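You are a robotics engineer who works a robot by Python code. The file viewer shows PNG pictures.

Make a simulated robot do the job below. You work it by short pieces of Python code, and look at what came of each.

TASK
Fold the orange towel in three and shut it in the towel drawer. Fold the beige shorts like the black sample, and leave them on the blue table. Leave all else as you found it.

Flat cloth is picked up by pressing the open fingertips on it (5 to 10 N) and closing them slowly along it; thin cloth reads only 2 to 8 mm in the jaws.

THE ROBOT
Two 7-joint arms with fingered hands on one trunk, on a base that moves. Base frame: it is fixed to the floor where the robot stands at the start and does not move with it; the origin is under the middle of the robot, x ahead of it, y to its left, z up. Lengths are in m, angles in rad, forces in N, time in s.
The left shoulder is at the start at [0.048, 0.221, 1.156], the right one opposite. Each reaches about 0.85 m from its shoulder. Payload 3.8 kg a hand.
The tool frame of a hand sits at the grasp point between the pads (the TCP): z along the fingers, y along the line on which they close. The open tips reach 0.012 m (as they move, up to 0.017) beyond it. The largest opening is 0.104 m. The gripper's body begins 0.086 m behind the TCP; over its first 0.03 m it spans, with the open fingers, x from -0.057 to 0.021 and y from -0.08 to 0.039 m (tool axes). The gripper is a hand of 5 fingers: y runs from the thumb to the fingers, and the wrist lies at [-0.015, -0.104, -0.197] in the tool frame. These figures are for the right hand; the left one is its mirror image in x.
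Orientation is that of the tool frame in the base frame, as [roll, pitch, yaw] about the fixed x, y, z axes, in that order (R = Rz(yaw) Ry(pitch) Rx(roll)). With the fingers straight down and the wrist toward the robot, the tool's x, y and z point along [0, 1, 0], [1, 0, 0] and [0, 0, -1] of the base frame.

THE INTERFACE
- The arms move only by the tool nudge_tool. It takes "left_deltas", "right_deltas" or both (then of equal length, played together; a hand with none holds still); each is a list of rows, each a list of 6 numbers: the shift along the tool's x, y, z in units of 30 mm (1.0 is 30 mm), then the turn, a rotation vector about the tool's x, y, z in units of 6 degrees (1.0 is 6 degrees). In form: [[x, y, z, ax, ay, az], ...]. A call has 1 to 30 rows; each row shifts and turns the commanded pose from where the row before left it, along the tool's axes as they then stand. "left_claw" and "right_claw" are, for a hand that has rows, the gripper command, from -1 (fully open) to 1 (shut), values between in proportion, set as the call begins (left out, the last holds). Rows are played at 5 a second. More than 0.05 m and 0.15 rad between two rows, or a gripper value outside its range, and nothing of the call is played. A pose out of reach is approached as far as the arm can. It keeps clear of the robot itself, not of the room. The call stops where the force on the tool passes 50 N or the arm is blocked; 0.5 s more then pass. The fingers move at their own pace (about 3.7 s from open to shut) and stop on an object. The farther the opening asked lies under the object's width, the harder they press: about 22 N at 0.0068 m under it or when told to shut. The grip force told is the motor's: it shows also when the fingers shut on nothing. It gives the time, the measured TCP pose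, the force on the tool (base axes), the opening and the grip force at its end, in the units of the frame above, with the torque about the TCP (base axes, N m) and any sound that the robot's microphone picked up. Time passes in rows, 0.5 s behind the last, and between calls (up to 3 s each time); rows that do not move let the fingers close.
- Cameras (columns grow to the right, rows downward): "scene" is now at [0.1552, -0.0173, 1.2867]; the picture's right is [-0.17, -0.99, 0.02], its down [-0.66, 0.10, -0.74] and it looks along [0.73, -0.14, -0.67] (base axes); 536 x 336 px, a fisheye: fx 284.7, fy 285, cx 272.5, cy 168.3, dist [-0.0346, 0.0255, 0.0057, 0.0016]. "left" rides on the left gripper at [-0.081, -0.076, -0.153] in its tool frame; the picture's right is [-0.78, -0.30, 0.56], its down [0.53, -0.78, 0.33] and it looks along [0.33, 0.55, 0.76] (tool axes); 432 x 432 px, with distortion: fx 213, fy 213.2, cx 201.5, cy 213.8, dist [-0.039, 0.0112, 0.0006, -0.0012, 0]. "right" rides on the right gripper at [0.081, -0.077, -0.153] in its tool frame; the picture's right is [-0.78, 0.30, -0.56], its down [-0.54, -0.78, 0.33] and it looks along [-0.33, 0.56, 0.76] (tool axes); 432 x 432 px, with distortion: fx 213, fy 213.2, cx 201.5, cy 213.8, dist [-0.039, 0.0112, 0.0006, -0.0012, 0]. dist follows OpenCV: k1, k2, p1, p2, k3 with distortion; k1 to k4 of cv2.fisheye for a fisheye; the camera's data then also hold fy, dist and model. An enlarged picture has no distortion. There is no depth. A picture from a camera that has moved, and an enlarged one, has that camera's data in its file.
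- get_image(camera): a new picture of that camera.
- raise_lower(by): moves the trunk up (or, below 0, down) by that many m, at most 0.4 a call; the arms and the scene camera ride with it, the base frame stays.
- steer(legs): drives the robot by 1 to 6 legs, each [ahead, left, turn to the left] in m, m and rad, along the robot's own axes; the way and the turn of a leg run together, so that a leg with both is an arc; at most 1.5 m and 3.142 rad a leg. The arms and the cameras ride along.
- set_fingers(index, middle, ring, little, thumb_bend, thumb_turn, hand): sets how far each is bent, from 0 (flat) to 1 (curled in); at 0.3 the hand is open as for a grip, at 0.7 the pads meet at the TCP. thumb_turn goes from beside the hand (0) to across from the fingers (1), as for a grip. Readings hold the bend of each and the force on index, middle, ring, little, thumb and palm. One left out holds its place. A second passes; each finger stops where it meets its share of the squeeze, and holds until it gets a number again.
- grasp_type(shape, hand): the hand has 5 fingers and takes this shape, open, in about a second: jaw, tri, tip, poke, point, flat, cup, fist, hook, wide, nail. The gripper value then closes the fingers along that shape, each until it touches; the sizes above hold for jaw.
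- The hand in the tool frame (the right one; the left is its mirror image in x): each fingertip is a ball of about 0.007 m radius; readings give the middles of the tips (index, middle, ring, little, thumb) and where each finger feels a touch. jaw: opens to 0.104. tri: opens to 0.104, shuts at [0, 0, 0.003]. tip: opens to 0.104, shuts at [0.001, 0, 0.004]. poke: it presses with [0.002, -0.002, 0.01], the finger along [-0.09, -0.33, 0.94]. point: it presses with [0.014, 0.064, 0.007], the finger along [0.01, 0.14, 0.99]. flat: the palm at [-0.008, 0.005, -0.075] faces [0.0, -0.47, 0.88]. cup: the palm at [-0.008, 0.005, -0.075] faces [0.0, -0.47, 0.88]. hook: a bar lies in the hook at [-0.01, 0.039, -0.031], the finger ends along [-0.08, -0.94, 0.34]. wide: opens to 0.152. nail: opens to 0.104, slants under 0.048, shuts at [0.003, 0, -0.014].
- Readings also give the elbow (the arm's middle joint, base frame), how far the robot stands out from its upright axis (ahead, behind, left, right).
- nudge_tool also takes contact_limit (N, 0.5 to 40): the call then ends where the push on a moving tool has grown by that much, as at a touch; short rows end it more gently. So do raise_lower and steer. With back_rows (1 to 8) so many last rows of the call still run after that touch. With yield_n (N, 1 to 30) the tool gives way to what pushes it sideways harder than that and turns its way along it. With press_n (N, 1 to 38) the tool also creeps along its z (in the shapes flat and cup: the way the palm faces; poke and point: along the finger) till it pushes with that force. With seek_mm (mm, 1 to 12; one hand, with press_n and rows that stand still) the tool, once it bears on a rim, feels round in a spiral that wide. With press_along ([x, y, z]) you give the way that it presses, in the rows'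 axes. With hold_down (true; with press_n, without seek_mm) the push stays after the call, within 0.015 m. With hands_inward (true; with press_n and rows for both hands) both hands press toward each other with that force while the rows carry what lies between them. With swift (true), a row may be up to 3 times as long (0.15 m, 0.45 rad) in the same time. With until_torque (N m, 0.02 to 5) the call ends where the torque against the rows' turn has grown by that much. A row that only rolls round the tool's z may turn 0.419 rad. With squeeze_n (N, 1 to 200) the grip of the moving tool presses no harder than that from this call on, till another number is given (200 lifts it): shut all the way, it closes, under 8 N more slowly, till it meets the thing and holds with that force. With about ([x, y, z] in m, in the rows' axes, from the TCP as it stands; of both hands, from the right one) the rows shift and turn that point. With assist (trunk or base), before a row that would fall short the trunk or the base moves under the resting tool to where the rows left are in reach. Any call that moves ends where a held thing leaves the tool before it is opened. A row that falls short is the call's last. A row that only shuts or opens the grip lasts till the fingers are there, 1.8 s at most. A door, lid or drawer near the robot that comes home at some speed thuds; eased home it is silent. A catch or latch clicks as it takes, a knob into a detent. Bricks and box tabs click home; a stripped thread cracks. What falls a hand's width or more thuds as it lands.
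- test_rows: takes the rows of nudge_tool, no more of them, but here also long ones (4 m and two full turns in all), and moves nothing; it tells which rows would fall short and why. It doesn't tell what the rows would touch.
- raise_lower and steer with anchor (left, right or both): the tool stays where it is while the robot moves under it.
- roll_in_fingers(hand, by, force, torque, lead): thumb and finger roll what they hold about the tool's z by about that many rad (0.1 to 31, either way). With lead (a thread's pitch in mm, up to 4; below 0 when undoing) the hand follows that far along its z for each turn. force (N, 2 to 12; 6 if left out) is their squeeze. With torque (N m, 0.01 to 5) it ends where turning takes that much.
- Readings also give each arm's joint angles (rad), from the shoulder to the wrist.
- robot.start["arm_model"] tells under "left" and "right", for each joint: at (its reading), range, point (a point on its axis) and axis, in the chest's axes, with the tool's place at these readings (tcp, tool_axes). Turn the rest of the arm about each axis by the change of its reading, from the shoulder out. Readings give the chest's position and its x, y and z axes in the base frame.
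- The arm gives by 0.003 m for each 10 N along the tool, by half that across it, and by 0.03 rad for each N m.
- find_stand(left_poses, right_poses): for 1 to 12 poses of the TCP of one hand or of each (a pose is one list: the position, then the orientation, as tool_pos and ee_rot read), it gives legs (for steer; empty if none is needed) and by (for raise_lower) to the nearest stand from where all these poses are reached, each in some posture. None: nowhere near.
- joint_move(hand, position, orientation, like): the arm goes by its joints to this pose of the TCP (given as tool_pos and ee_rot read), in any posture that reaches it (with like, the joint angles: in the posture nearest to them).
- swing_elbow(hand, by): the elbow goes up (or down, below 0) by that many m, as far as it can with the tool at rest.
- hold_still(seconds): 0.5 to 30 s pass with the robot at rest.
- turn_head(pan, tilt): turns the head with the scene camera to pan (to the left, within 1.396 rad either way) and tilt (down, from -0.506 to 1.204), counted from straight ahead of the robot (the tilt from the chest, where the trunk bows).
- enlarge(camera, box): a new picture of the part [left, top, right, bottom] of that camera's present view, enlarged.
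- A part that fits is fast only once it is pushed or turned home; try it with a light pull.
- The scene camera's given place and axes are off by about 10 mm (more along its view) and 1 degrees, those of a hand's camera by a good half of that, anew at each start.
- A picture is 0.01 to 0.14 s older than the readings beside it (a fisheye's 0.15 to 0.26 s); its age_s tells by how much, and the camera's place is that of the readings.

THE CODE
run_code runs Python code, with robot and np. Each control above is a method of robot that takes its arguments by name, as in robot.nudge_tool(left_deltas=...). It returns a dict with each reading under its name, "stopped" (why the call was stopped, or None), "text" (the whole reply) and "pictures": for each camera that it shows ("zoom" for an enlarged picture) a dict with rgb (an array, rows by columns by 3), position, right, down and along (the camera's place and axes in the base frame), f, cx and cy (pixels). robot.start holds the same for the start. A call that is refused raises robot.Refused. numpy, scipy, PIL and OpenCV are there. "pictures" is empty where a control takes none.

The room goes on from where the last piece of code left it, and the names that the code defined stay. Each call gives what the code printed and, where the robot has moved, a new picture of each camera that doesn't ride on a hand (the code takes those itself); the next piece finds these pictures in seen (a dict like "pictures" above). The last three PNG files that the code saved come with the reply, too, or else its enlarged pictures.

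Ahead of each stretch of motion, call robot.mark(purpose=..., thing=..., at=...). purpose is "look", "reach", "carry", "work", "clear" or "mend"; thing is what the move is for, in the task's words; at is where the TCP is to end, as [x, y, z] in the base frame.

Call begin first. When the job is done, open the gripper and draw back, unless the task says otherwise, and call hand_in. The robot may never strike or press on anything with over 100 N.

Request:
begin()

```text
The code runs in /workdir/runs/start0.
t: 0.0
left_tool_pos: [0.5938, 0.0224, 0.9368]
left_ee_rot: [-3.134, -0.004, 1.567]
left_force: [0.0, 0.0, 0.0]
left_wrist_torque: [0.0, 0.0, 0.0]
left_width: 0.1035
left_gripper_force: 0.1
left_shape: jaw
left_bend: [0.3, 0.3, 0.3, 0.3, 0.3, 0.97]
left_finger forces: [0.0, 0.0, 0.0, 0.1, 0.0, 0.1]
left_fingertips: [[-0.0063, 0.058, 0.0039], [0.0108, 0.0596, 0.0045], [0.0285, 0.0599, -0.0003], [0.0427, 0.0563, -0.0186], [0.0001, -0.059, 0.0019]]
left_joint angles: [1.307, 0.375, -1.134, 1.574, 0.641, -1.506, 1.004]
left_elbow: [0.3121, 0.303, 1.059]
right_tool_pos: [0.4403, -0.3371, 0.9046]
right_ee_rot: [3.137, 0.0, 1.571]
right_force: [0.0, 0.0, 0.0]
right_wrist_torque: [0.0, 0.0, 0.0]
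right_width: 0.1037
right_gripper_force: 0.0
right_shape: jaw
right_bend: [0.3, 0.3, 0.3, 0.3, 0.3, 0.97]
right_finger forces: [0.1, 0.0, 0.1, 0.0, 0.0, 0.1]
right_fingertips: [[0.0061, 0.0574, 0.0026], [-0.0119, 0.0582, 0.0044], [-0.0282, 0.0598, -0.0001], [-0.043, 0.056, -0.0194], [-0.0001, -0.0589, 0.0018]]
right_joint angles: [-0.202, 1.199, 0.291, 2.258, -2.229, 1.187, -2.559]
right_elbow: [0.042, -0.4961, 1.0541]
trunk travel left (down, up): [-0.234, 0.223]
robot x, y, heading: [0.0, 0.0019, -0.001]
stands out: [0.67, 0.32, 0.38, 0.57]
chest position: [0.0081, -0.0002, 1.1612]
chest axes: [[0.9914, 0.0, -0.1311], [0.0, 1.0, 0.0001], [0.1311, -0.0001, 0.9914]]
head pan, tilt: [-0.171, 0.604]
at 0 s; pictures: scene
```

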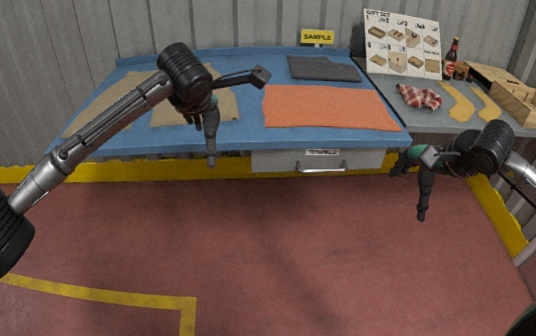

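```python
import numpy as np, cv2, json
from PIL import Image
print(robot.start.keys())
print({k:(v if k!='rgb' else v.shape) for k,v in robot.start['pictures']['scene'].items()})
print(robot.start['arm_model'])
def save(p,name,scale=1):
    im=Image.fromarray(np.array(p['rgb']).astype(np.uint8))
    if scale!=1: im=im.resize((int(im.width*scale),int(im.height*scale)),Image.LANCZOS)
    im.save(name)
r=robot.enlarge(camera='scene',box=[240,20,420,140]); z1=r['pictures']['zoom']; save(z1,'z1.png')
r=robot.enlarge(camera='scene',box=[50,30,260,170]); z2=r['pictures']['zoom']; save(z2,'z2.png')
r=robot.enlarge(camera='scene',box=[240,110,420,210]); z3=r['pictures']['zoom']; save(z3,'z3.png')
print({k:(v if k!='rgb' else v.shape) for k,v in z1.items()})
print(r['text'])
```

```text
dict_keys(['stopped', 'text', 't', 'left_tool_pos', 'left_ee_rot', 'left_force', 'left_wrist_torque', 'left_width', 'left_gripper_force', 'left_shape', 'left_bend', 'left_finger forces', 'left_fingertips', 'left_joint angles', 'left_elbow', 'right_tool_pos', 'right_ee_rot', 'right_force', 'right_wrist_torque', 'right_width', 'right_gripper_force', 'right_shape', 'right_bend', 'right_finger forces', 'right_fingertips', 'right_joint angles', 'right_elbow', 'trunk travel left (down, up)', 'robot x, y, heading', 'stands out', 'chest position', 'chest axes', 'head pan, tilt', 'pictures', 'arm_model'])
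{'position': array([ 0.1552, -0.0173,  1.2867]), 'right': array([-0.1691, -0.9854,  0.0223]), 'down': array([-0.6626,  0.0969, -0.7427]), 'along': array([ 0.7297, -0.1403, -0.6693]), 'f': 284.7, 'cx': 272.5, 'cy': 168.3, 'fy': 285.0, 'dist': array([-0.0346,  0.0255,  0.0057,  0.0016]), 'model': 'fisheye', 'age_s': 0.213, 'rgb': (336, 536, 3)}
{'left': {'at': [1.30708, 0.37559, -1.13394, 1.57394, 0.64123, -1.50552, 1.00409], 'range': [[-1.15192, 2.96706], [-0.40143, 2.56563], [-2.56563, 2.56563], [0.03491, 2.51327], [-2.86234, 2.86234], [-2.00713, 2.00713], [-3.00197, 3.00197]], 'point': [[0.0397, 0.1522, 0.0002], [0.0397, 0.2212, 0.0002], [0.1184, 0.2533, -0.021], [0.3148, 0.3034, -0.061], [0.3863, 0.2255, -0.0343], [0.4818, 0.0373, 0.0377], [0.5201, 0.0373, -0.0018]], 'axis': [[0.0, -1.0, 0.0001], [0.2604, 0.0001, 0.9655], [-0.8982, -0.3667, 0.2423], [-0.0861, -0.3937, -0.9152], [-0.4282, 0.8441, -0.3228], [-0.6071, -0.5332, -0.5891], [-0.6959, -0.0011, 0.7181]], 'slides': [False, False, False, False, False, False, False], 'tcp': [0.6098, 0.0227, -0.1452], 'tool_axes': [[0.0023, 1.0, 0.0038], [0.9923, -0.0028, 0.1236], [0.1236, 0.0035, -0.9923]]}, 'right': {'at': [-0.20246, 1.19869, 0.29234, 2.25811, -2.22931, 1.18613, -2.55953], 'range': [[-1.15192, 2.96706], [-0.40143, 2.56563], [-2.56563, 2.56563], [0.03491, 2.51327], [-2.86234, 2.86234], [-2.00713, 2.00713], [-3.00197, 3.00197]], 'point': [[0.0397, -0.152, 0.0002], [0.0397, -0.221, 0.0002], [0.0333, -0.3026, -0.031], [0.0477, -0.4961, -0.1017], [0.15, -0.4659, -0.079], [0.3313, -0.3521, -0.0164], [0.3702, -0.3521, -0.0554]], 'axis': [[0.0, -1.0, 0.0001], [-0.9796, 0.0, 0.2008], [-0.073, -0.9316, -0.3562], [-0.1032, -0.3482, 0.9317], [0.8131, 0.5101, 0.2806], [-0.39, 0.8351, -0.3879], [0.7058, 0.0005, -0.7085]], 'slides':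 [False, False, False, False, False, False, False], 'tcp': [0.4619, -0.337, -0.1975], 'tool_axes': [[-0.0006, 1.0, 0.0001], [0.9905, 0.0006, 0.1373], [0.1373, 0.0002, -0.9905]]}}
{'position': array([ 0.1552, -0.0173,  1.2867]), 'right': array([-0.1691, -0.9854,  0.0223]), 'down': array([-0.6626,  0.0969, -0.7427]), 'along': array([ 0.7297, -0.1403, -0.6693]), 'f': 692.6, 'cx': 88.0, 'cy': 527.4, 'age_s': 0.213, 'rgb': (536, 536, 3)}
2.68 times; it has an f, cx and cy of its own
at 0 s; pictures: z1.png, z2.png, z3.png
```

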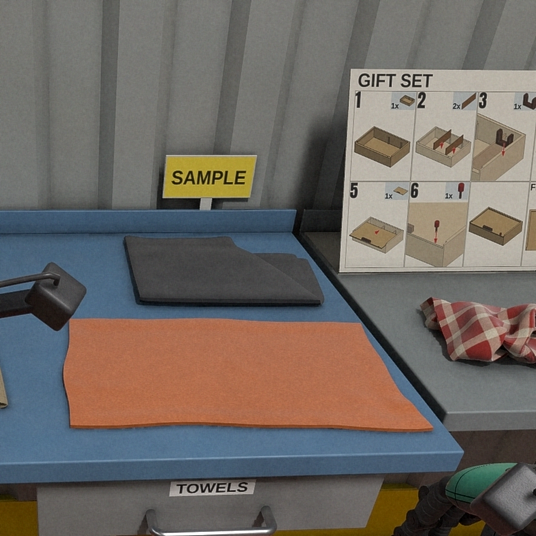

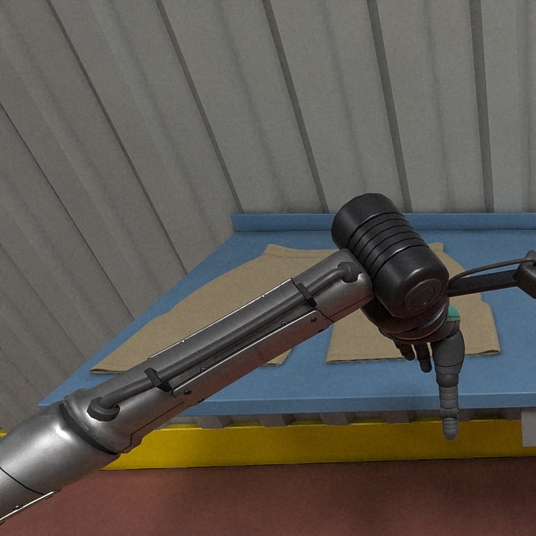

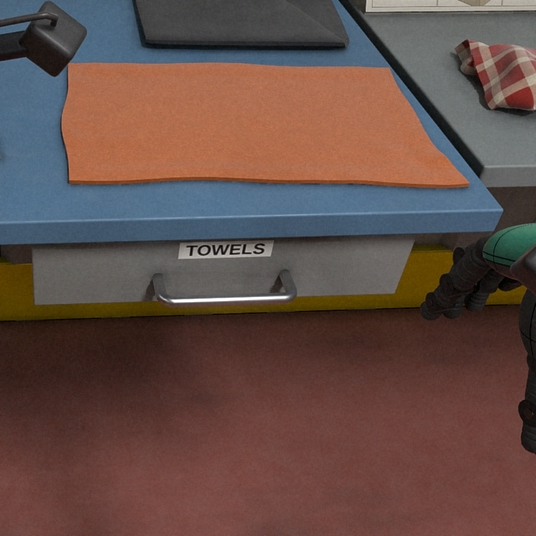

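```python
r=robot.enlarge(camera='scene',box=[280,40,370,95]); z4=r['pictures']['zoom']; save(z4,'z4.png',2)
L0=robot.get_image(camera='left')['pictures']['left']; save(L0,'l0.png',2)
R0=robot.get_image(camera='right')['pictures']['right']; save(R0,'r0.png',2)
for p in (L0,R0): print({k:(v if k!='rgb' else v.shape) for k,v in p.items()})
```

```text
{'position': array([ 0.5186, -0.0598,  1.0895]), 'right': array([-0.3027, -0.7736, -0.5567]), 'down': array([-0.7783,  0.5378, -0.3242]), 'along': array([ 0.5501,  0.3352, -0.7648]), 'f': 213.0, 'cx': 201.5, 'cy': 213.8, 'fy': 213.2, 'dist': array([-0.039 ,  0.0112,  0.0006, -0.0012,  0.    ]), 'model': 'radial', 'age_s': 0.049, 'rgb': (432, 432, 3)}
{'position': array([ 0.3616, -0.2569,  1.0575]), 'right': array([ 0.2936, -0.7758,  0.5584]), 'down': array([-0.7748, -0.5353, -0.3364]), 'along': array([ 0.5599, -0.334 , -0.7582]), 'f': 213.0, 'cx': 201.5, 'cy': 213.8, 'fy': 213.2, 'dist': array([-0.039 ,  0.0112,  0.0006, -0.0012,  0.    ]), 'model': 'radial', 'age_s': 0.043, 'rgb': (432, 432, 3)}
at 0 s; pictures: z4.png, l0.png, r0.png
```

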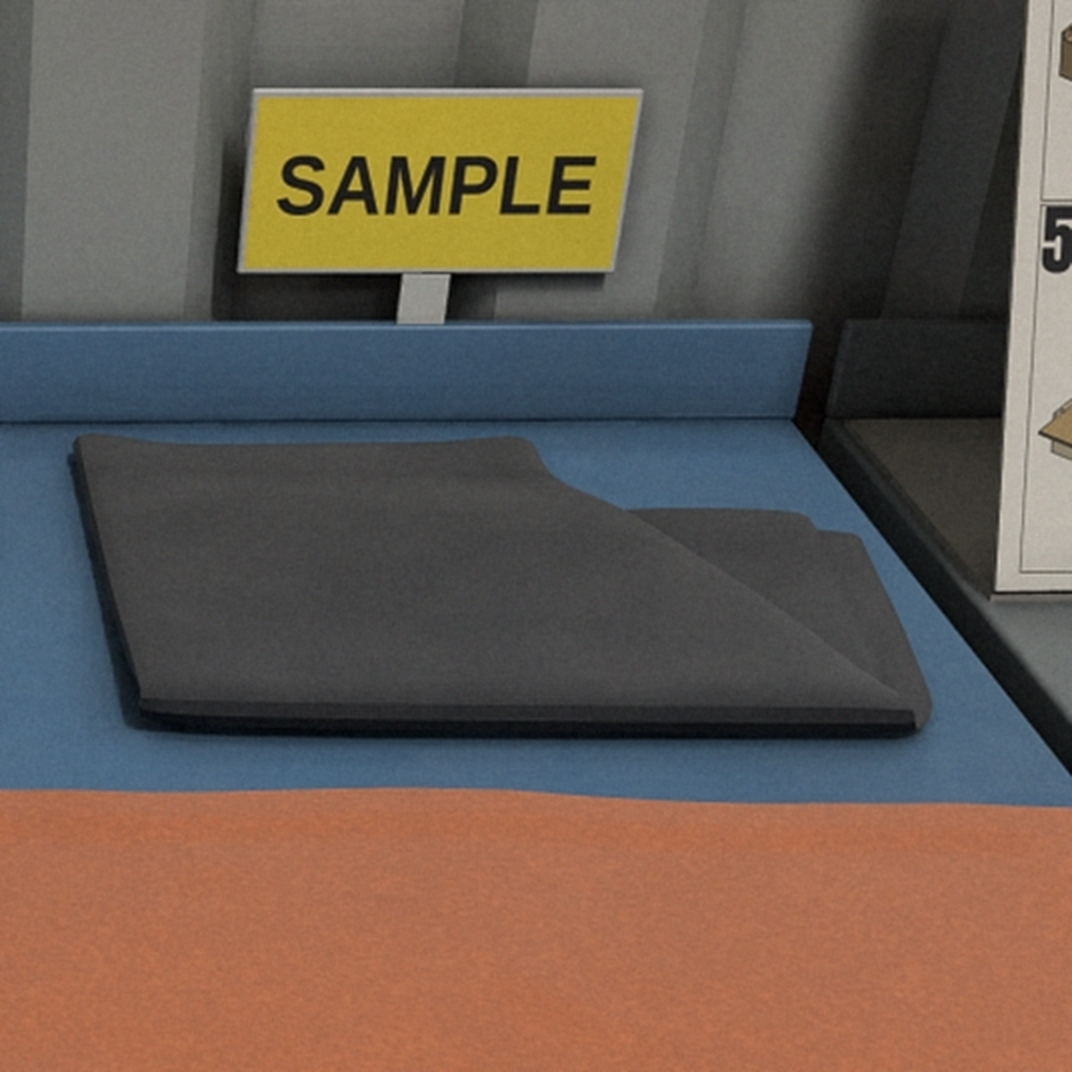

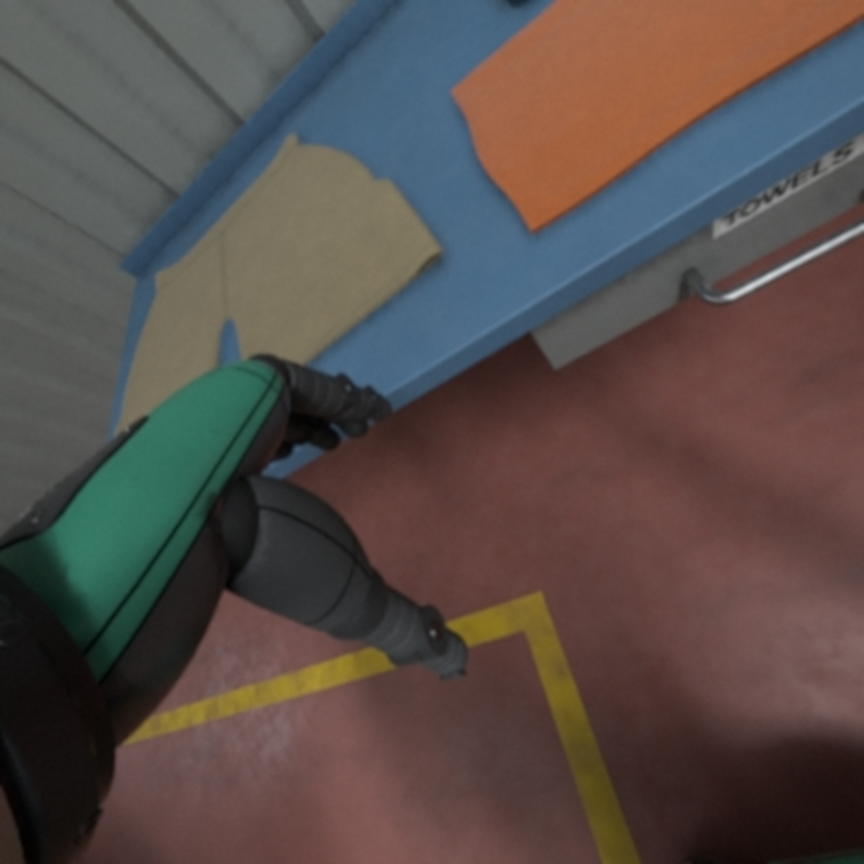

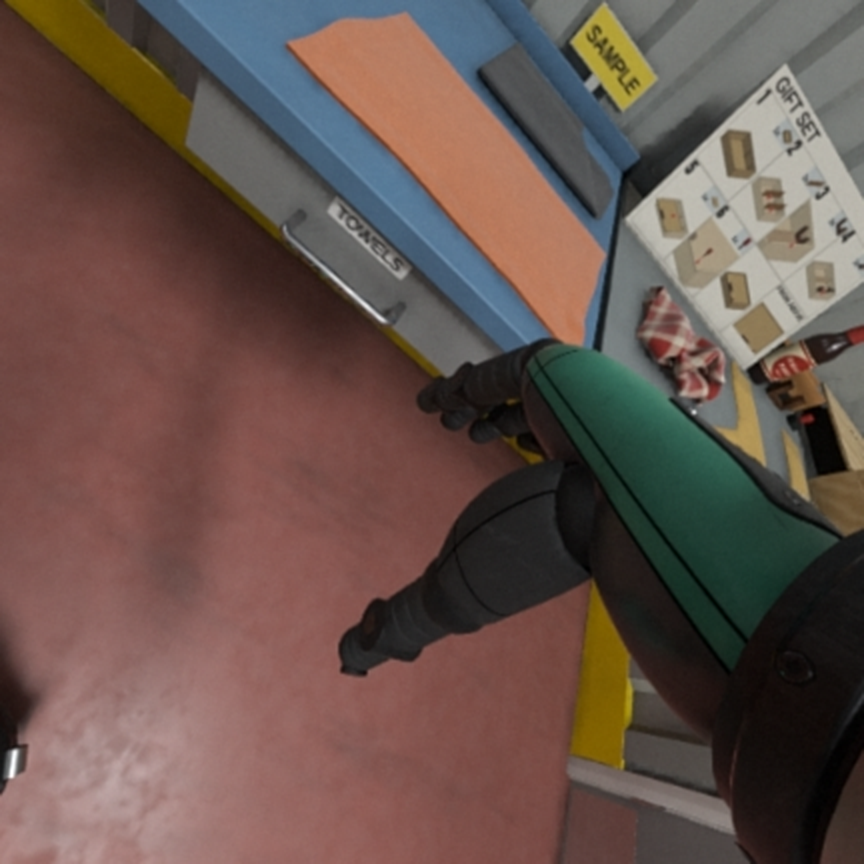

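```python
from scipy.spatial.transform import Rotation as Rot
def Kmat(p): return np.array([[p['f'],0,p['cx']],[0,p.get('fy',p['f']),p['cy']],[0,0,1.]])
def camR(p): return np.array([p['right'],p['down'],p['along']],float).T
def ray(p,uv):
    uv=np.array(uv,float).reshape(-1,1,2)
    K=Kmat(p)
    if p.get('model')=='fisheye': n=cv2.fisheye.undistortPoints(uv,K,np.array(p['dist'],float))
    elif 'dist' in p and p['dist'] is not None: n=cv2.undistortPoints(uv,K,np.array(p['dist'],float))
    else: n=cv2.undistortPoints(uv,K,None)
    n=n.reshape(-1,2); d=np.c_[n,np.ones(len(n))]@camR(p).T
    d/=np.linalg.norm(d,axis=1,keepdims=True)
    return d[0] if len(d)==1 else d
def proj(p,X):
    X=np.array(X,float).reshape(-1,3); c=(X-np.array(p['position']))@np.linalg.inv(camR(p)).T
    x=c[:,0]/c[:,2]; y=c[:,1]/c[:,2]
    if p.get('model')=='fisheye':
        rr=np.hypot(c[:,0],c[:,1]); th=np.arctan2(rr,c[:,2]); k=p['dist']
        td=th*(1+k[0]*th**2+k[1]*th**4+k[2]*th**6+k[3]*th**8); x=td*c[:,0]/np.maximum(rr,1e-9); y=td*c[:,1]/np.maximum(rr,1e-9)
    elif 'dist' in p and p['dist'] is not None:
        k1,k2,p1,p2,k3=p['dist']; r2=x*x+y*y; s=1+k1*r2+k2*r2**2+k3*r2**3
        x,y=x*s+2*p1*x*y+p2*(r2+2*x*x), y*s+p1*(r2+2*y*y)+2*p2*x*y
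        x[c[:,2]<=0]=-1e3
    else:
        x[c[:,2]<=0]=-1e3
    return np.c_[p['f']*x+p['cx'],p.get('fy',p['f'])*y+p['cy']]
def onz(p,uv,z):
    d=ray(p,uv); o=np.array(p['position'])
    if d.ndim==1: return o+d*(z-o[2])/d[2]
    return o+d*((z-o[2])/d[:,2:3])
def tri(*obs):
    A=np.zeros((3,3)); b=np.zeros(3)
    for p,uv in obs:
        d=ray(p,uv); M=np.eye(3)-np.outer(d,d); A+=M; b+=M@np.array(p['position'])
    X=np.linalg.solve(A,b)
    res=[np.linalg.norm(np.cross(ray(p,uv),X-p['position'])) for p,uv in obs]
    return X,np.round(res,4)
h=lambda a,b:(a/2-.25,b/2-.25)
np.set_printoptions(precision=4,suppress=True,linewidth=150)
print('NL',tri((z1,(70,427)),(L0,h(535,232)),(R0,h(288,45))))
print('FL',tri((z1,(70,320)),(L0,h(453,92)),(R0,h(408,13))))
print('FR',tri((z1,(360,323)),(R0,h(603,253))))
print('handle L',tri((z3,(162,298)),(L0,h(718,298)),(R0,h(285,232))))
print('handle R',tri((z3,(292,296)),(R0,h(388,322))))
print('drawer BL',tri((z3,(35,304)),(L0,h(556,369)),(R0,h(187,146))))
print('label BL',tri((z3,(179,259)),(L0,h(716,238)),(R0,h(328,212))))
print('shorts hem R',tri((z2,(500,352)),(L0,h(442,256))))
```

```text
NL (array([ 0.7931, -0.1164,  0.8406]), array([0.0117, 0.0124, 0.0046]))
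FL (array([ 1.0557, -0.154 ,  0.8398]), array([0.0136, 0.0174, 0.0041]))
FR (array([ 1.0219, -0.5724,  0.8359]), array([0.0079, 0.0079]))
handle L (array([ 0.7017, -0.1983,  0.7539]), array([0.0113, 0.0105, 0.006 ]))
handle R (array([ 0.6859, -0.3317,  0.7614]), array([0.0053, 0.0053]))
drawer BL (array([ 0.7464, -0.0736,  0.7228]), array([0.0102, 0.0098, 0.0067]))
label BL (array([ 0.7334, -0.2202,  0.7774]), array([0.0113, 0.0122, 0.0045]))
shorts hem R (array([ 0.7001, -0.047 ,  0.9441]), array([0.0035, 0.0035]))
at 0 s; pictures: none, as the robot has not moved
```

```python
def topview(p,z,xr,yr,res=0.001,grid=0.05,name=None,marks=None,gain=1.0):
    xs=np.arange(xr[1],xr[0],-res); ys=np.arange(yr[1],yr[0],-res)
    Y,X=np.meshgrid(ys,xs); P=np.c_[X.ravel(),Y.ravel(),np.full(X.size,z)]
    uv=proj(p,P).astype(np.float32)
    img=cv2.remap(np.array(p['rgb']).astype(np.uint8),uv[:,0].reshape(X.shape),uv[:,1].reshape(X.shape),cv2.INTER_CUBIC)
    img=np.clip(img.astype(float)*gain,0,255).astype(np.uint8).copy()
    if grid:
        ov=img.copy()
        for gx in np.arange(np.ceil(xr[0]/grid)*grid,xr[1],grid):
            r_=int(round((xr[1]-gx)/res)); cv2.line(ov,(0,r_),(img.shape[1],r_),(255,255,255),1); cv2.putText(img,'%.2f'%gx,(2,r_-2),0,0.38,(255,255,0),1); cv2.putText(ov,'%.2f'%gx,(2,r_-2),0,0.38,(255,255,0),1)
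        for gy in np.arange(np.ceil(yr[0]/grid)*grid,yr[1],grid):
            c_=int(round((yr[1]-gy)/res)); cv2.line(ov,(c_,0),(c_,img.shape[0]),(255,255,255),1); cv2.putText(img,'%.2f'%gy,(c_+2,12),0,0.38,(255,255,0),1); cv2.putText(ov,'%.2f'%gy,(c_+2,12),0,0.38,(255,255,0),1)
        img=cv2.addWeighted(img,0.78,ov,0.22,0)
    if marks is not None:
        for m in marks: cv2.circle(img,(int(round((yr[1]-m[1])/res)),int(round((xr[1]-m[0])/res))),4,(255,0,255),1)
    if name: Image.fromarray(img).save(name)
    return img
S0=robot.start['pictures']['scene']
topview(S0,0.835,(0.6,1.5),(-0.8,0.9),res=0.0014,grid=0.1,name='t0.png')
topview(L0,0.835,(0.6,1.5),(-0.8,0.9),res=0.0014,grid=0.1,name='t1.png')
topview(z4,0.84,(0.95,1.4),(-0.7,-0.2),res=0.0006,grid=0.05,name='t2.png',gain=1.8);
```

```text
at 0 s; pictures: t0.png, t1.png, t2.png
```

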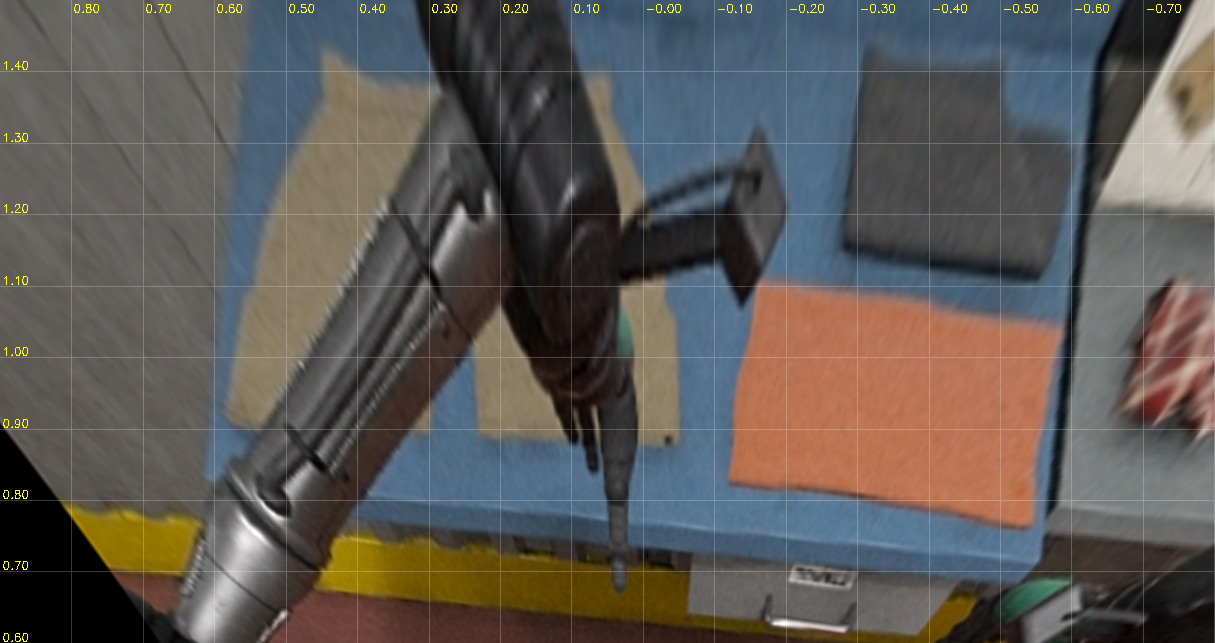

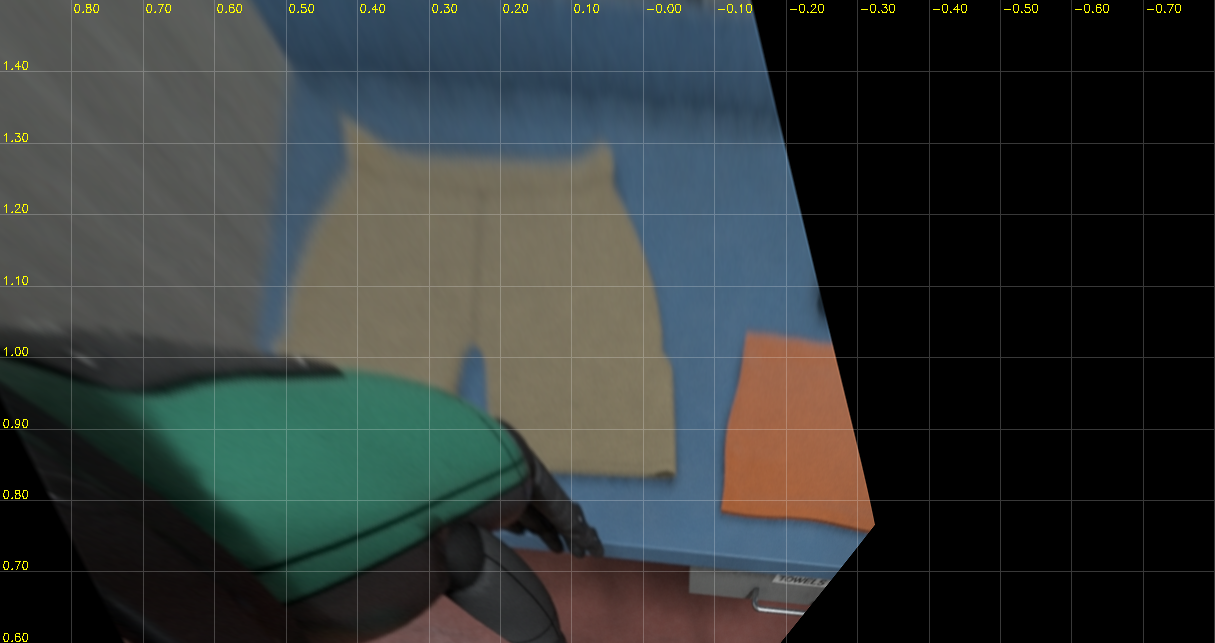

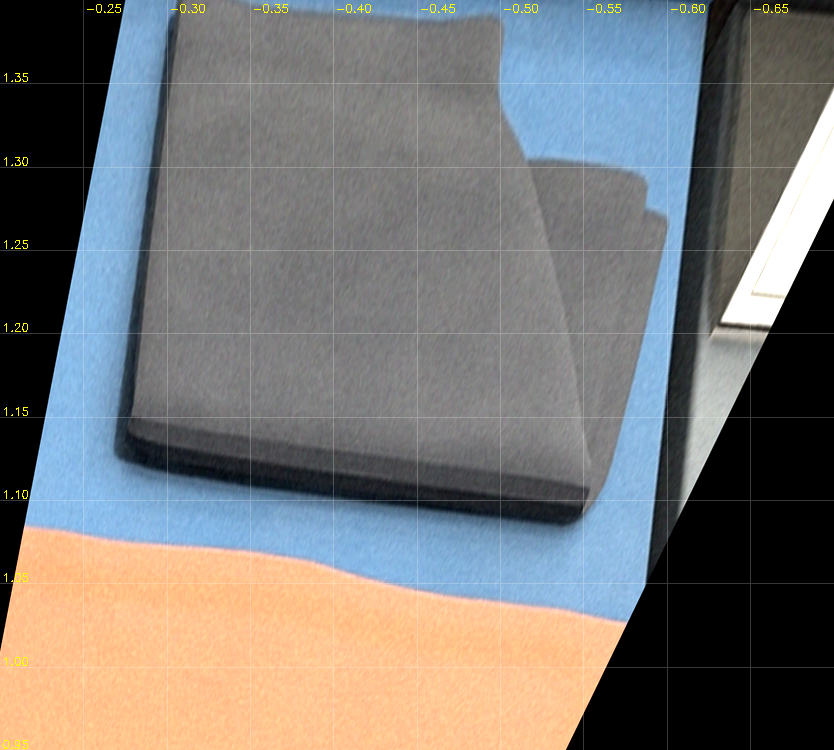

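```python
def Rof(e): return Rot.from_euler('xyz',e).as_matrix()
def tips(st,hand): return np.array(st[hand+'_tool_pos'])+np.array(st[hand+'_fingertips'])@Rof(st[hand+'_ee_rot']).T
st0=robot.start
def show(p,name,pts=None,scale=2,gain=1.0):
    img=np.clip(np.array(p['rgb']).astype(float)*gain,0,255).astype(np.uint8)
    img=cv2.resize(img,None,fx=scale,fy=scale,interpolation=cv2.INTER_CUBIC)
    if pts is not None:
        for u,v in proj(p,pts):
            if abs(u)<5000 and abs(v)<5000: cv2.circle(img,(int(round((u+.5)*scale-.5)),int(round((v+.5)*scale-.5))),3,(0,255,0),-1)
    Image.fromarray(img).save(name)
za=robot.enlarge(camera='scene',box=[165,90,255,180])['pictures']['zoom']
zb=robot.enlarge(camera='scene',box=[370,135,460,225])['pictures']['zoom']
show(za,'a.png',tips(st0,'left'),gain=1.5); show(zb,'b.png',tips(st0,'right'),gain=1.5)
show(L0,'c.png',tips(st0,'left'),gain=1.5)
print(proj(za,tips(st0,'left'))*2,proj(zb,tips(st0,'right'))*2,proj(L0,tips(st0,'left'))*2,proj(R0,tips(st0,'right'))*2)
```

```text
[[ 617.1706  603.8551]
 [ 527.6877  608.37  ]
 [ 430.24    594.0968]
 [ 336.366   530.4783]
 [ 584.5936 1008.108 ]] [[199.1793 536.9126]
 [267.9287 531.7799]
 [336.7889 505.4691]
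 [437.7938 448.5292]
 [527.4099 957.6871]] [[380.7818 404.1946]
 [356.1548 420.1781]
 [325.8814 434.4811]
 [282.5677 443.2589]
 [449.4723 651.0345]] [[423.8892 401.1237]
 [447.9687 420.1267]
 [476.3277 431.3358]
 [521.331  440.2297]
 [352.7967 644.5209]]
at 0 s; pictures: a.png, b.png, c.png
```

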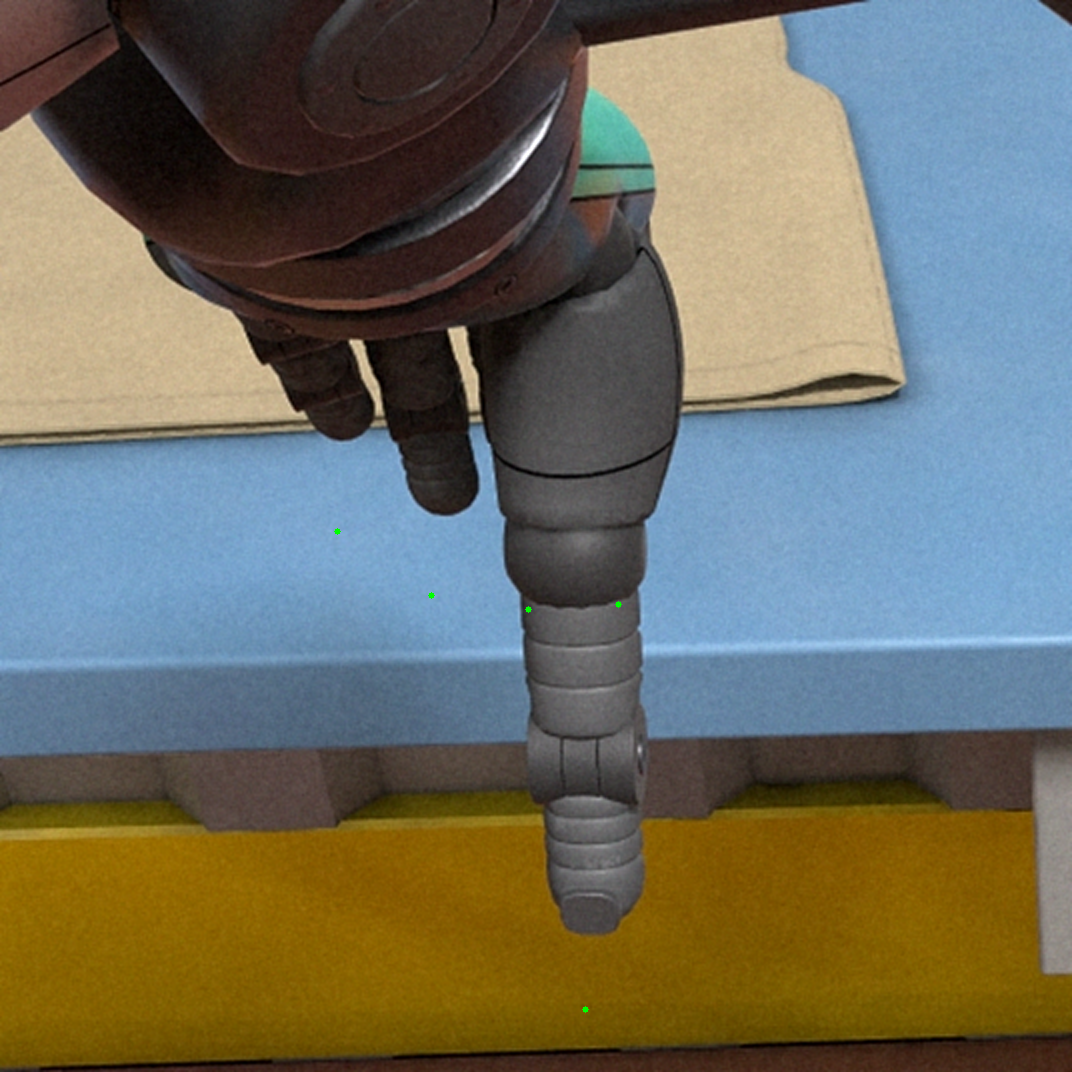

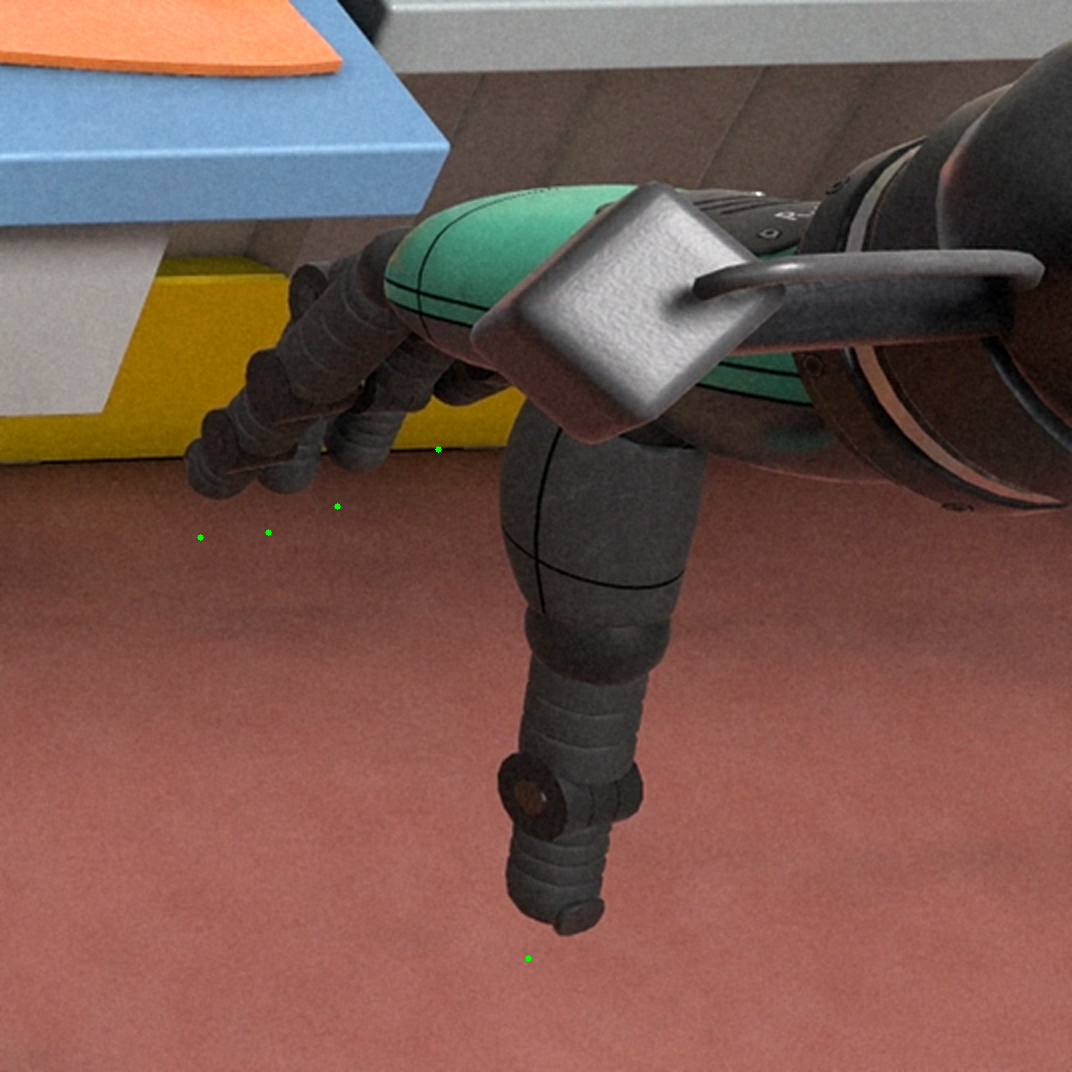

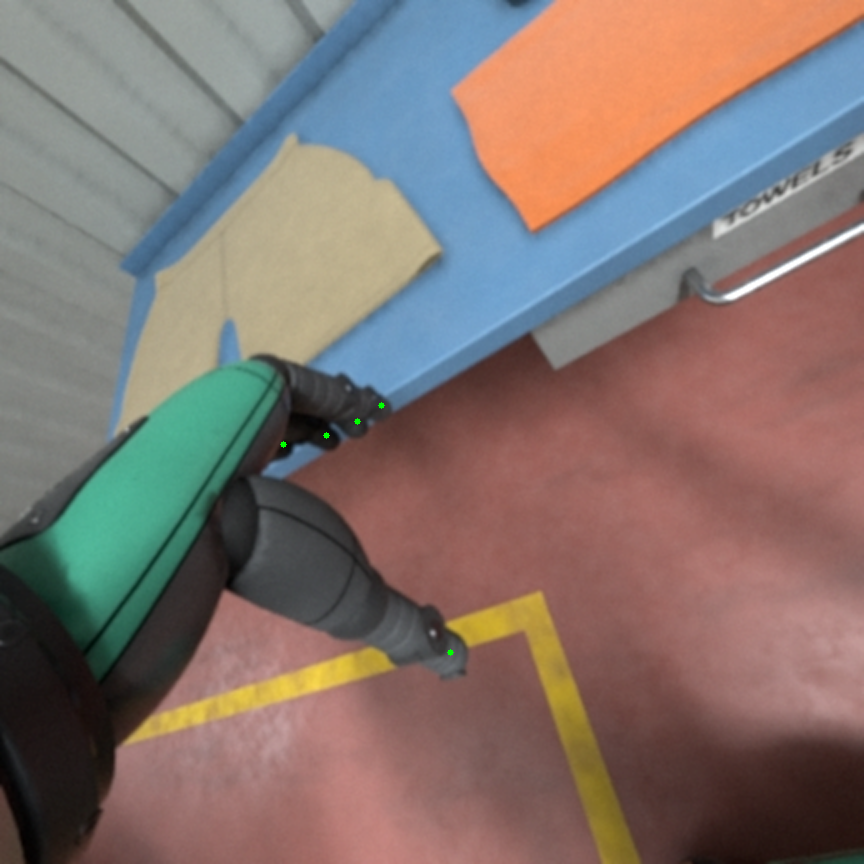

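```python
from scipy.optimize import least_squares
CAL={'scene':np.zeros(6),'left':np.zeros(6),'right':np.zeros(6)}
def corr(p,cam,c=None):
    c=CAL[cam] if c is None else c
    R=camR(p); U,_,Vt=np.linalg.svd(R); R=U@Vt
    R2=R@Rot.from_rotvec(c[3:]).as_matrix()
    q=dict(p); q['position']=np.array(p['position'])+R@c[:3]; q['right'],q['down'],q['along']=R2.T
    return q
tl=tips(st0,'left'); tr=tips(st0,'right')
KNOWN=[('scene',za,h(594,884),tl[4]),('scene',za,h(443,478),tl[2]),('scene',za,h(340,405),tl[3]),
('scene',zb,h(218,466),tr[0]),('scene',zb,h(289,461),tr[1]),('scene',zb,h(358,440),tr[2]),('scene',zb,h(553,878),tr[4]),
('left',L0,h(448,657),tl[4]),('left',L0,h(378,408),tl[0]),('left',L0,h(354,423),tl[1]),('left',L0,h(328,437),tl[2]),
('right',R0,h(357,652),tr[4]),('right',R0,h(430,400),tr[0]),('right',R0,h(455,418),tr[1]),('right',R0,h(483,430),tr[2])]
PTS={'NL':[('scene',z1,(70,426)),('left',L0,h(535,230)),('right',R0,h(288,45))],
'FL':[('scene',z1,(70,320)),('left',L0,h(453,92)),('right',R0,h(408,13))],
'FR':[('scene',z1,(360,323)),('right',R0,h(603,253))],
'dBL':[('scene',z3,(35,304)),('left',L0,h(556,369)),('right',R0,h(187,146))],
'lBL':[('scene',z3,(179,259)),('left',L0,h(716,238)),('right',R0,h(328,212))],
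'lBR':[('scene',z3,(271,256)),('right',R0,h(401,280))],
'hemR':[('scene',za,h(905,383)),('left',L0,h(442,256))],
'backL':[('scene',z2,(232,214)),('left',L0,h(120,266))],
'signTL':[('scene',z4,h(253,89)),('right',R0,h(606,2))],
'signTR':[('scene',z4,h(643,89)),('right',R0,h(660,79))],
'signBR':[('scene',z4,h(613,272)),('right',R0,h(624,113))],
'backR':[('scene',z4,h(812,321)),('right',R0,h(640,157))],
'cardTL':[('scene',z1,(351,69)),('right',R0,h(786,64))],
'cardBL':[('scene',z1,(339,272)),('right',R0,h(625,218))],
'floorY':[('scene',S0,(196,297)),('left',L0,h(542,591))],
}
def bundle(KNOWN,PTS,extra=None):
    names=list(PTS); cams=['scene','left','right']
    X0=[tri(*[(corr(p,c),uv) for c,p,uv in PTS[n]])[0] for n in names]
    x0=np.r_[np.concatenate([CAL[c] for c in cams]),np.ravel(X0)]
    def f(x):
        C={c:x[6*i:6*i+6] for i,c in enumerate(cams)}; X=x[18:].reshape(-1,3); r=[]
        for c in cams:
            s=1 if c=='scene' else 0.6
            r+=list(C[c][:3]/(0.01*s))+list(C[c][3:]/(0.0175*s))
        for c,p,uv,P in KNOWN:
            q=corr(p,c,C[c]); d=ray(q,uv); v=P-q['position']
            r+=list(np.cross(d,v)/(0.003 if c=='scene' else 0.001))
        for n,P in zip(names,X):
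            for c,p,uv in PTS[n]:
                q=corr(p,c,C[c]); d=ray(q,uv); v=P-q['position']; D=np.linalg.norm(v)
                r+=list(np.cross(d,v)/np.hypot(0.002*D,0.001 if c=='scene' else 0.002))
        D=dict(zip(names,X))
        if extra: r+=extra(D)
        return np.array(r)
    s=least_squares(f,x0,loss='soft_l1',f_scale=2)
    for i,c in enumerate(cams): CAL[c]=s.x[6*i:6*i+6]
    return dict(zip(names,s.x[18:].reshape(-1,3))),s
def ex(D): return [(D['NL'][2]-D['FL'][2])/0.002,(D['NL'][2]-D['FR'][2])/0.002,D['floorY'][2]/0.003,(D['backL'][2]-D['backR'][2])/0.002,(D['signTL'][2]-D['signTR'][2])/0.002]
D,s=bundle(KNOWN,PTS,ex)
print(CAL,s.cost)
for n in D: print(n,D[n],tri(*[(corr(p,c),uv) for c,p,uv in PTS[n]])[1])
```

```text
{'scene': array([ 0.0011,  0.015 ,  0.0065, -0.0082, -0.0053, -0.0103]), 'left': array([ 0.0008, -0.0013, -0.0007,  0.0027, -0.0009, -0.0092]), 'right': array([-0.0015, -0.0023,  0.0048, -0.0154, -0.0056, -0.0099])} 11.408129413075471
NL [ 0.8076 -0.1158  0.819 ] [0.0015 0.0013 0.0009]
FL [ 1.0742 -0.1525  0.8188] [0.0005 0.0013 0.0017]
FR [ 1.0168 -0.567   0.8192] [0.0027 0.0027]
dBL [ 0.761  -0.0712  0.6919] [0.001  0.0014 0.0007]
lBL [ 0.7433 -0.2233  0.7556] [0.0004 0.0011 0.0008]
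lBR [ 0.735  -0.322   0.7564] [0.0002 0.0002]
hemR [ 0.8229 -0.045   0.8443] [0.0009 0.0009]
backL [1.4942 0.5457 0.8494] [0.0009 0.0009]
signTL [ 1.4339 -0.3705  0.9397] [0.0008 0.0008]
signTR [ 1.4238 -0.5319  0.9399] [0.0006 0.0006]
signBR [ 1.4211 -0.532   0.8697] [0.0007 0.0007]
backR [ 1.4122 -0.6211  0.8495] [0.001 0.001]
cardTL [ 1.3528 -0.6334  1.0784] [0.0001 0.0001]
cardBL [ 1.1952 -0.6166  0.8205] [0.0006 0.0006]
floorY [ 0.6758  0.2284 -0.0003] [0.0012 0.0012]
at 0 s; pictures: none, as the robot has not moved
```

```python
ZT=0.815
topview(corr(S0,'scene'),ZT+0.003,(0.6,1.55),(-0.8,0.8),res=0.0014,grid=0.1,name='t0.png')
topview(corr(L0,'left'),ZT+0.003,(0.6,1.55),(-0.8,0.8),res=0.0014,grid=0.1,name='t1.png')
topview(corr(z4,'scene'),ZT+0.012,(1.0,1.45),(-0.7,-0.2),res=0.0006,grid=0.05,name='t2.png',gain=1.8);
S0c=corr(S0,'scene')
for nm,p,uv in [('table FR',zb,h(448,146)),('table front at za L',za,h(0,665)),('table front za R',za,h(1071,642)),('table FL',z2,(37,404)),('towel NR',zb,h(342,64))]:
    print(nm,onz(corr(p,'scene'),uv,ZT))
print('handle L',tri((corr(z3,'scene'),(162,298)),(corr(L0,'left'),h(718,298)),(corr(R0,'right'),h(285,232))))
print('handle R',tri((corr(z3,'scene'),(292,296)),(corr(R0,'right'),h(388,322))))
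print(robot.find_stand.__doc__)
```

```text
table FR [ 0.7097 -0.5513  0.815 ]
table front at za L [0.7703 0.175  0.815 ]
table front za R [ 0.7477 -0.079   0.815 ]
table FL [0.8083 0.613  0.815 ]
towel NR [ 0.7576 -0.5413  0.815 ]
handle L (array([ 0.711 , -0.2012,  0.7303]), array([0.0021, 0.001 , 0.0012]))
handle R (array([ 0.6946, -0.3353,  0.7346]), array([0.0004, 0.0004]))
None
at 0 s; pictures: t0.png, t1.png, t2.png
```

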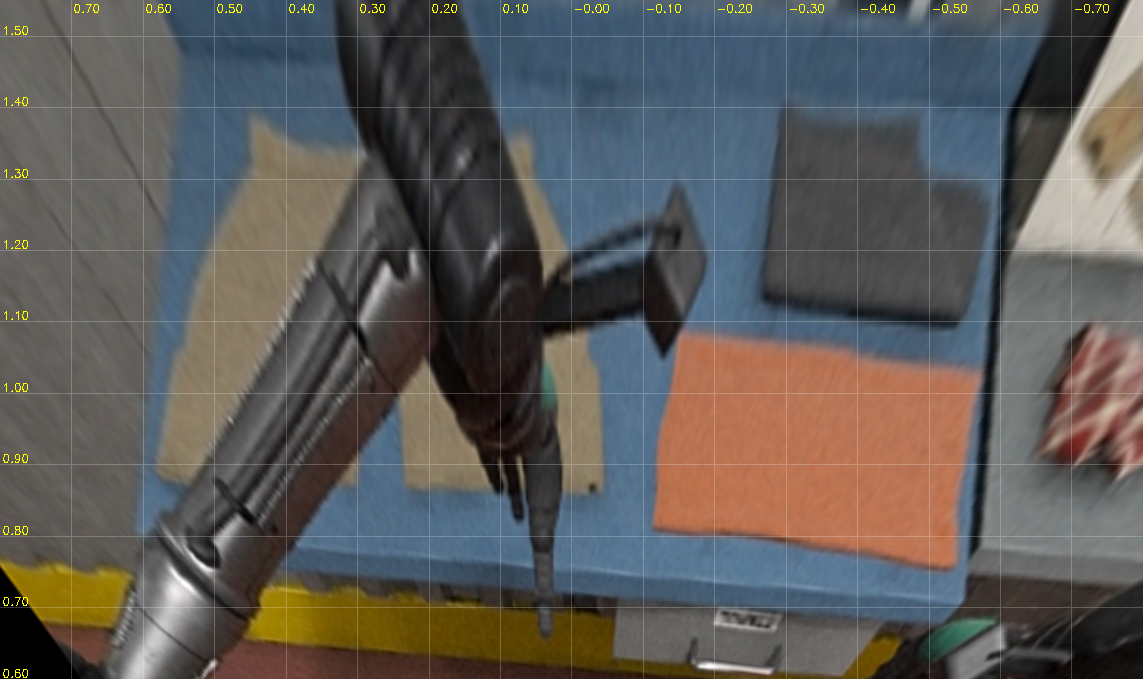

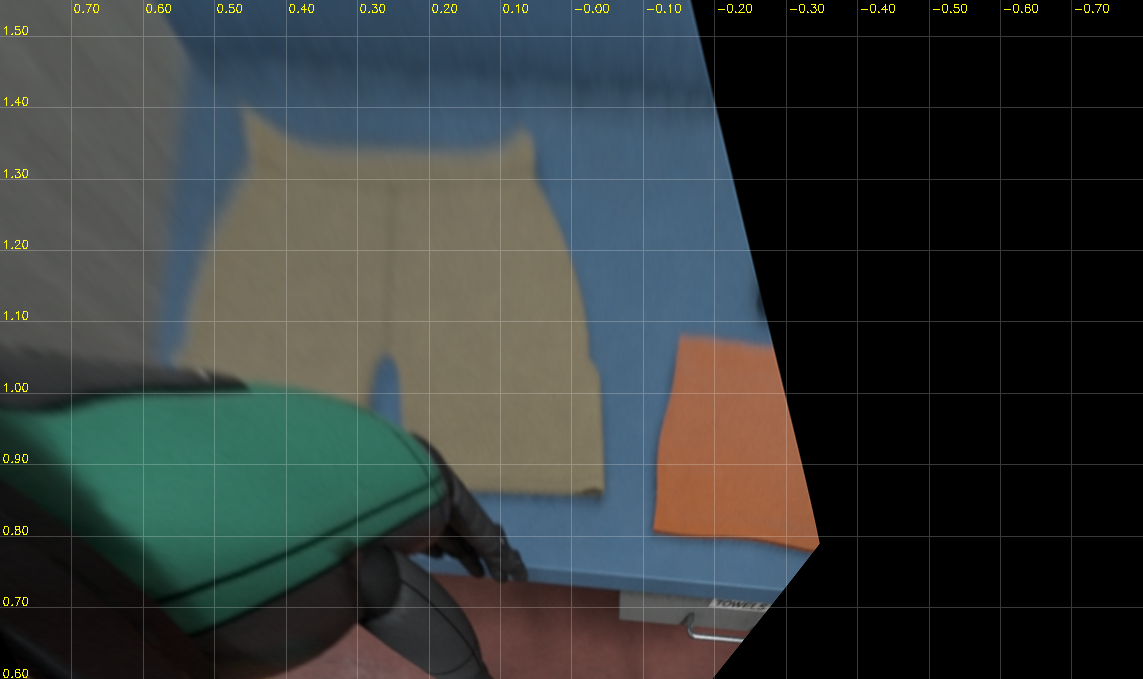

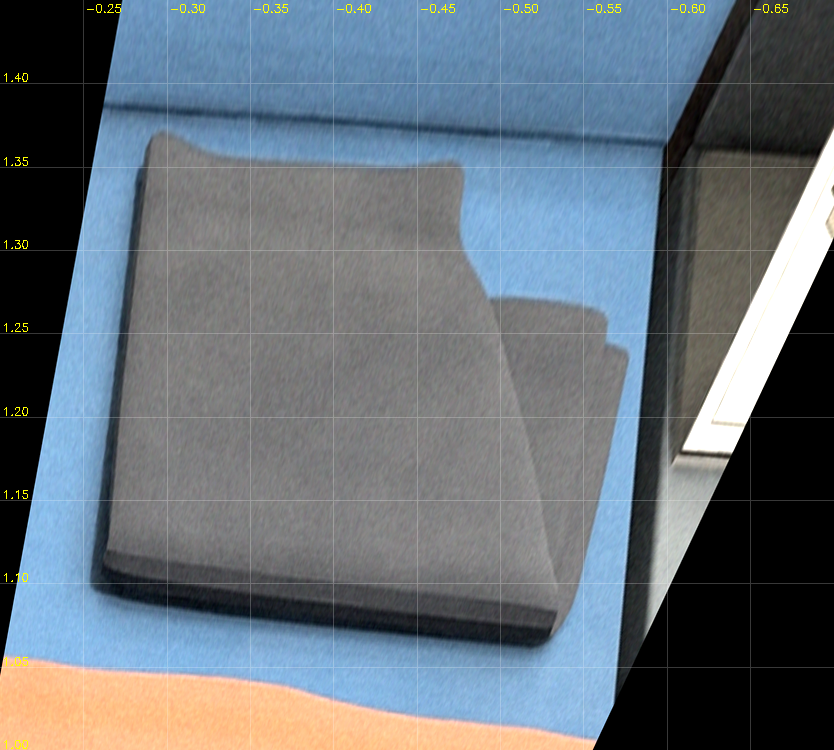

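```python
def pose(x,y,z,yaw=0.0,tilt=0.0):
    # yaw: direction of tool y (thumb->fingers) from base x; tilt: fingers lean forward along that direction
    R=Rot.from_euler('z',yaw).as_matrix()@Rot.from_euler('y',-tilt).as_matrix()@np.array([[0,1,0],[1,0,0],[0,0,-1.]]).T
    return [float(x),float(y),float(z)]+[float(a) for a in Rot.from_matrix(R).as_euler('xyz')]
def fs(l=None,r=None):
    kw={}
    if l: kw['left_poses']=l
    if r: kw['right_poses']=r
    o=robot.find_stand(**kw); return o['text']
print(pose(1,0,0.8))
print(fs(l=[pose(1.28,0.25,0.825)]))
print(fs(l=[pose(1.38,0.25,0.825)]))
print(fs(l=[pose(1.45,0.25,0.825)]))
print(fs(l=[pose(1.28,0.42,0.825)],r=[pose(1.28,0.25,0.825)]))
print(fs(l=[pose(1.38,0.42,0.825)],r=[pose(1.38,0.25,0.825)]))
print(fs(l=[pose(0.92,0.0,0.825),pose(0.92,0.53,0.825)],r=[pose(1.27,0.08,0.825),pose(1.27,0.43,0.825)]))
print(fs(l=[pose(0.92,0.0,0.825,-1.57),pose(0.92,0.53,0.825,-1.57)],r=[pose(1.27,0.08,0.825,1.57),pose(1.27,0.43,0.825,1.57)]))
```

```text
[1.0, 0.0, 0.8, 3.141592653589793, 0.0, 1.5707963267948966]
legs: [[0.6, 0.15, 0.0]]
by: -0.1
legs: [[0.675, 0.15, 0.0], [0.0, 0.0, -0.262]]
by: -0.1
legs: [[0.675, 0.15, 0.0], [0.0, 0.0, -0.524]]
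by: -0.1
legs: [[0.675, 0.3, 0.0]]
by: -0.1
legs: [[0.675, 0.3, 0.0]]
by: -0.1
legs: None
by: None
legs: None
by: None
at 0 s; pictures: scene
```

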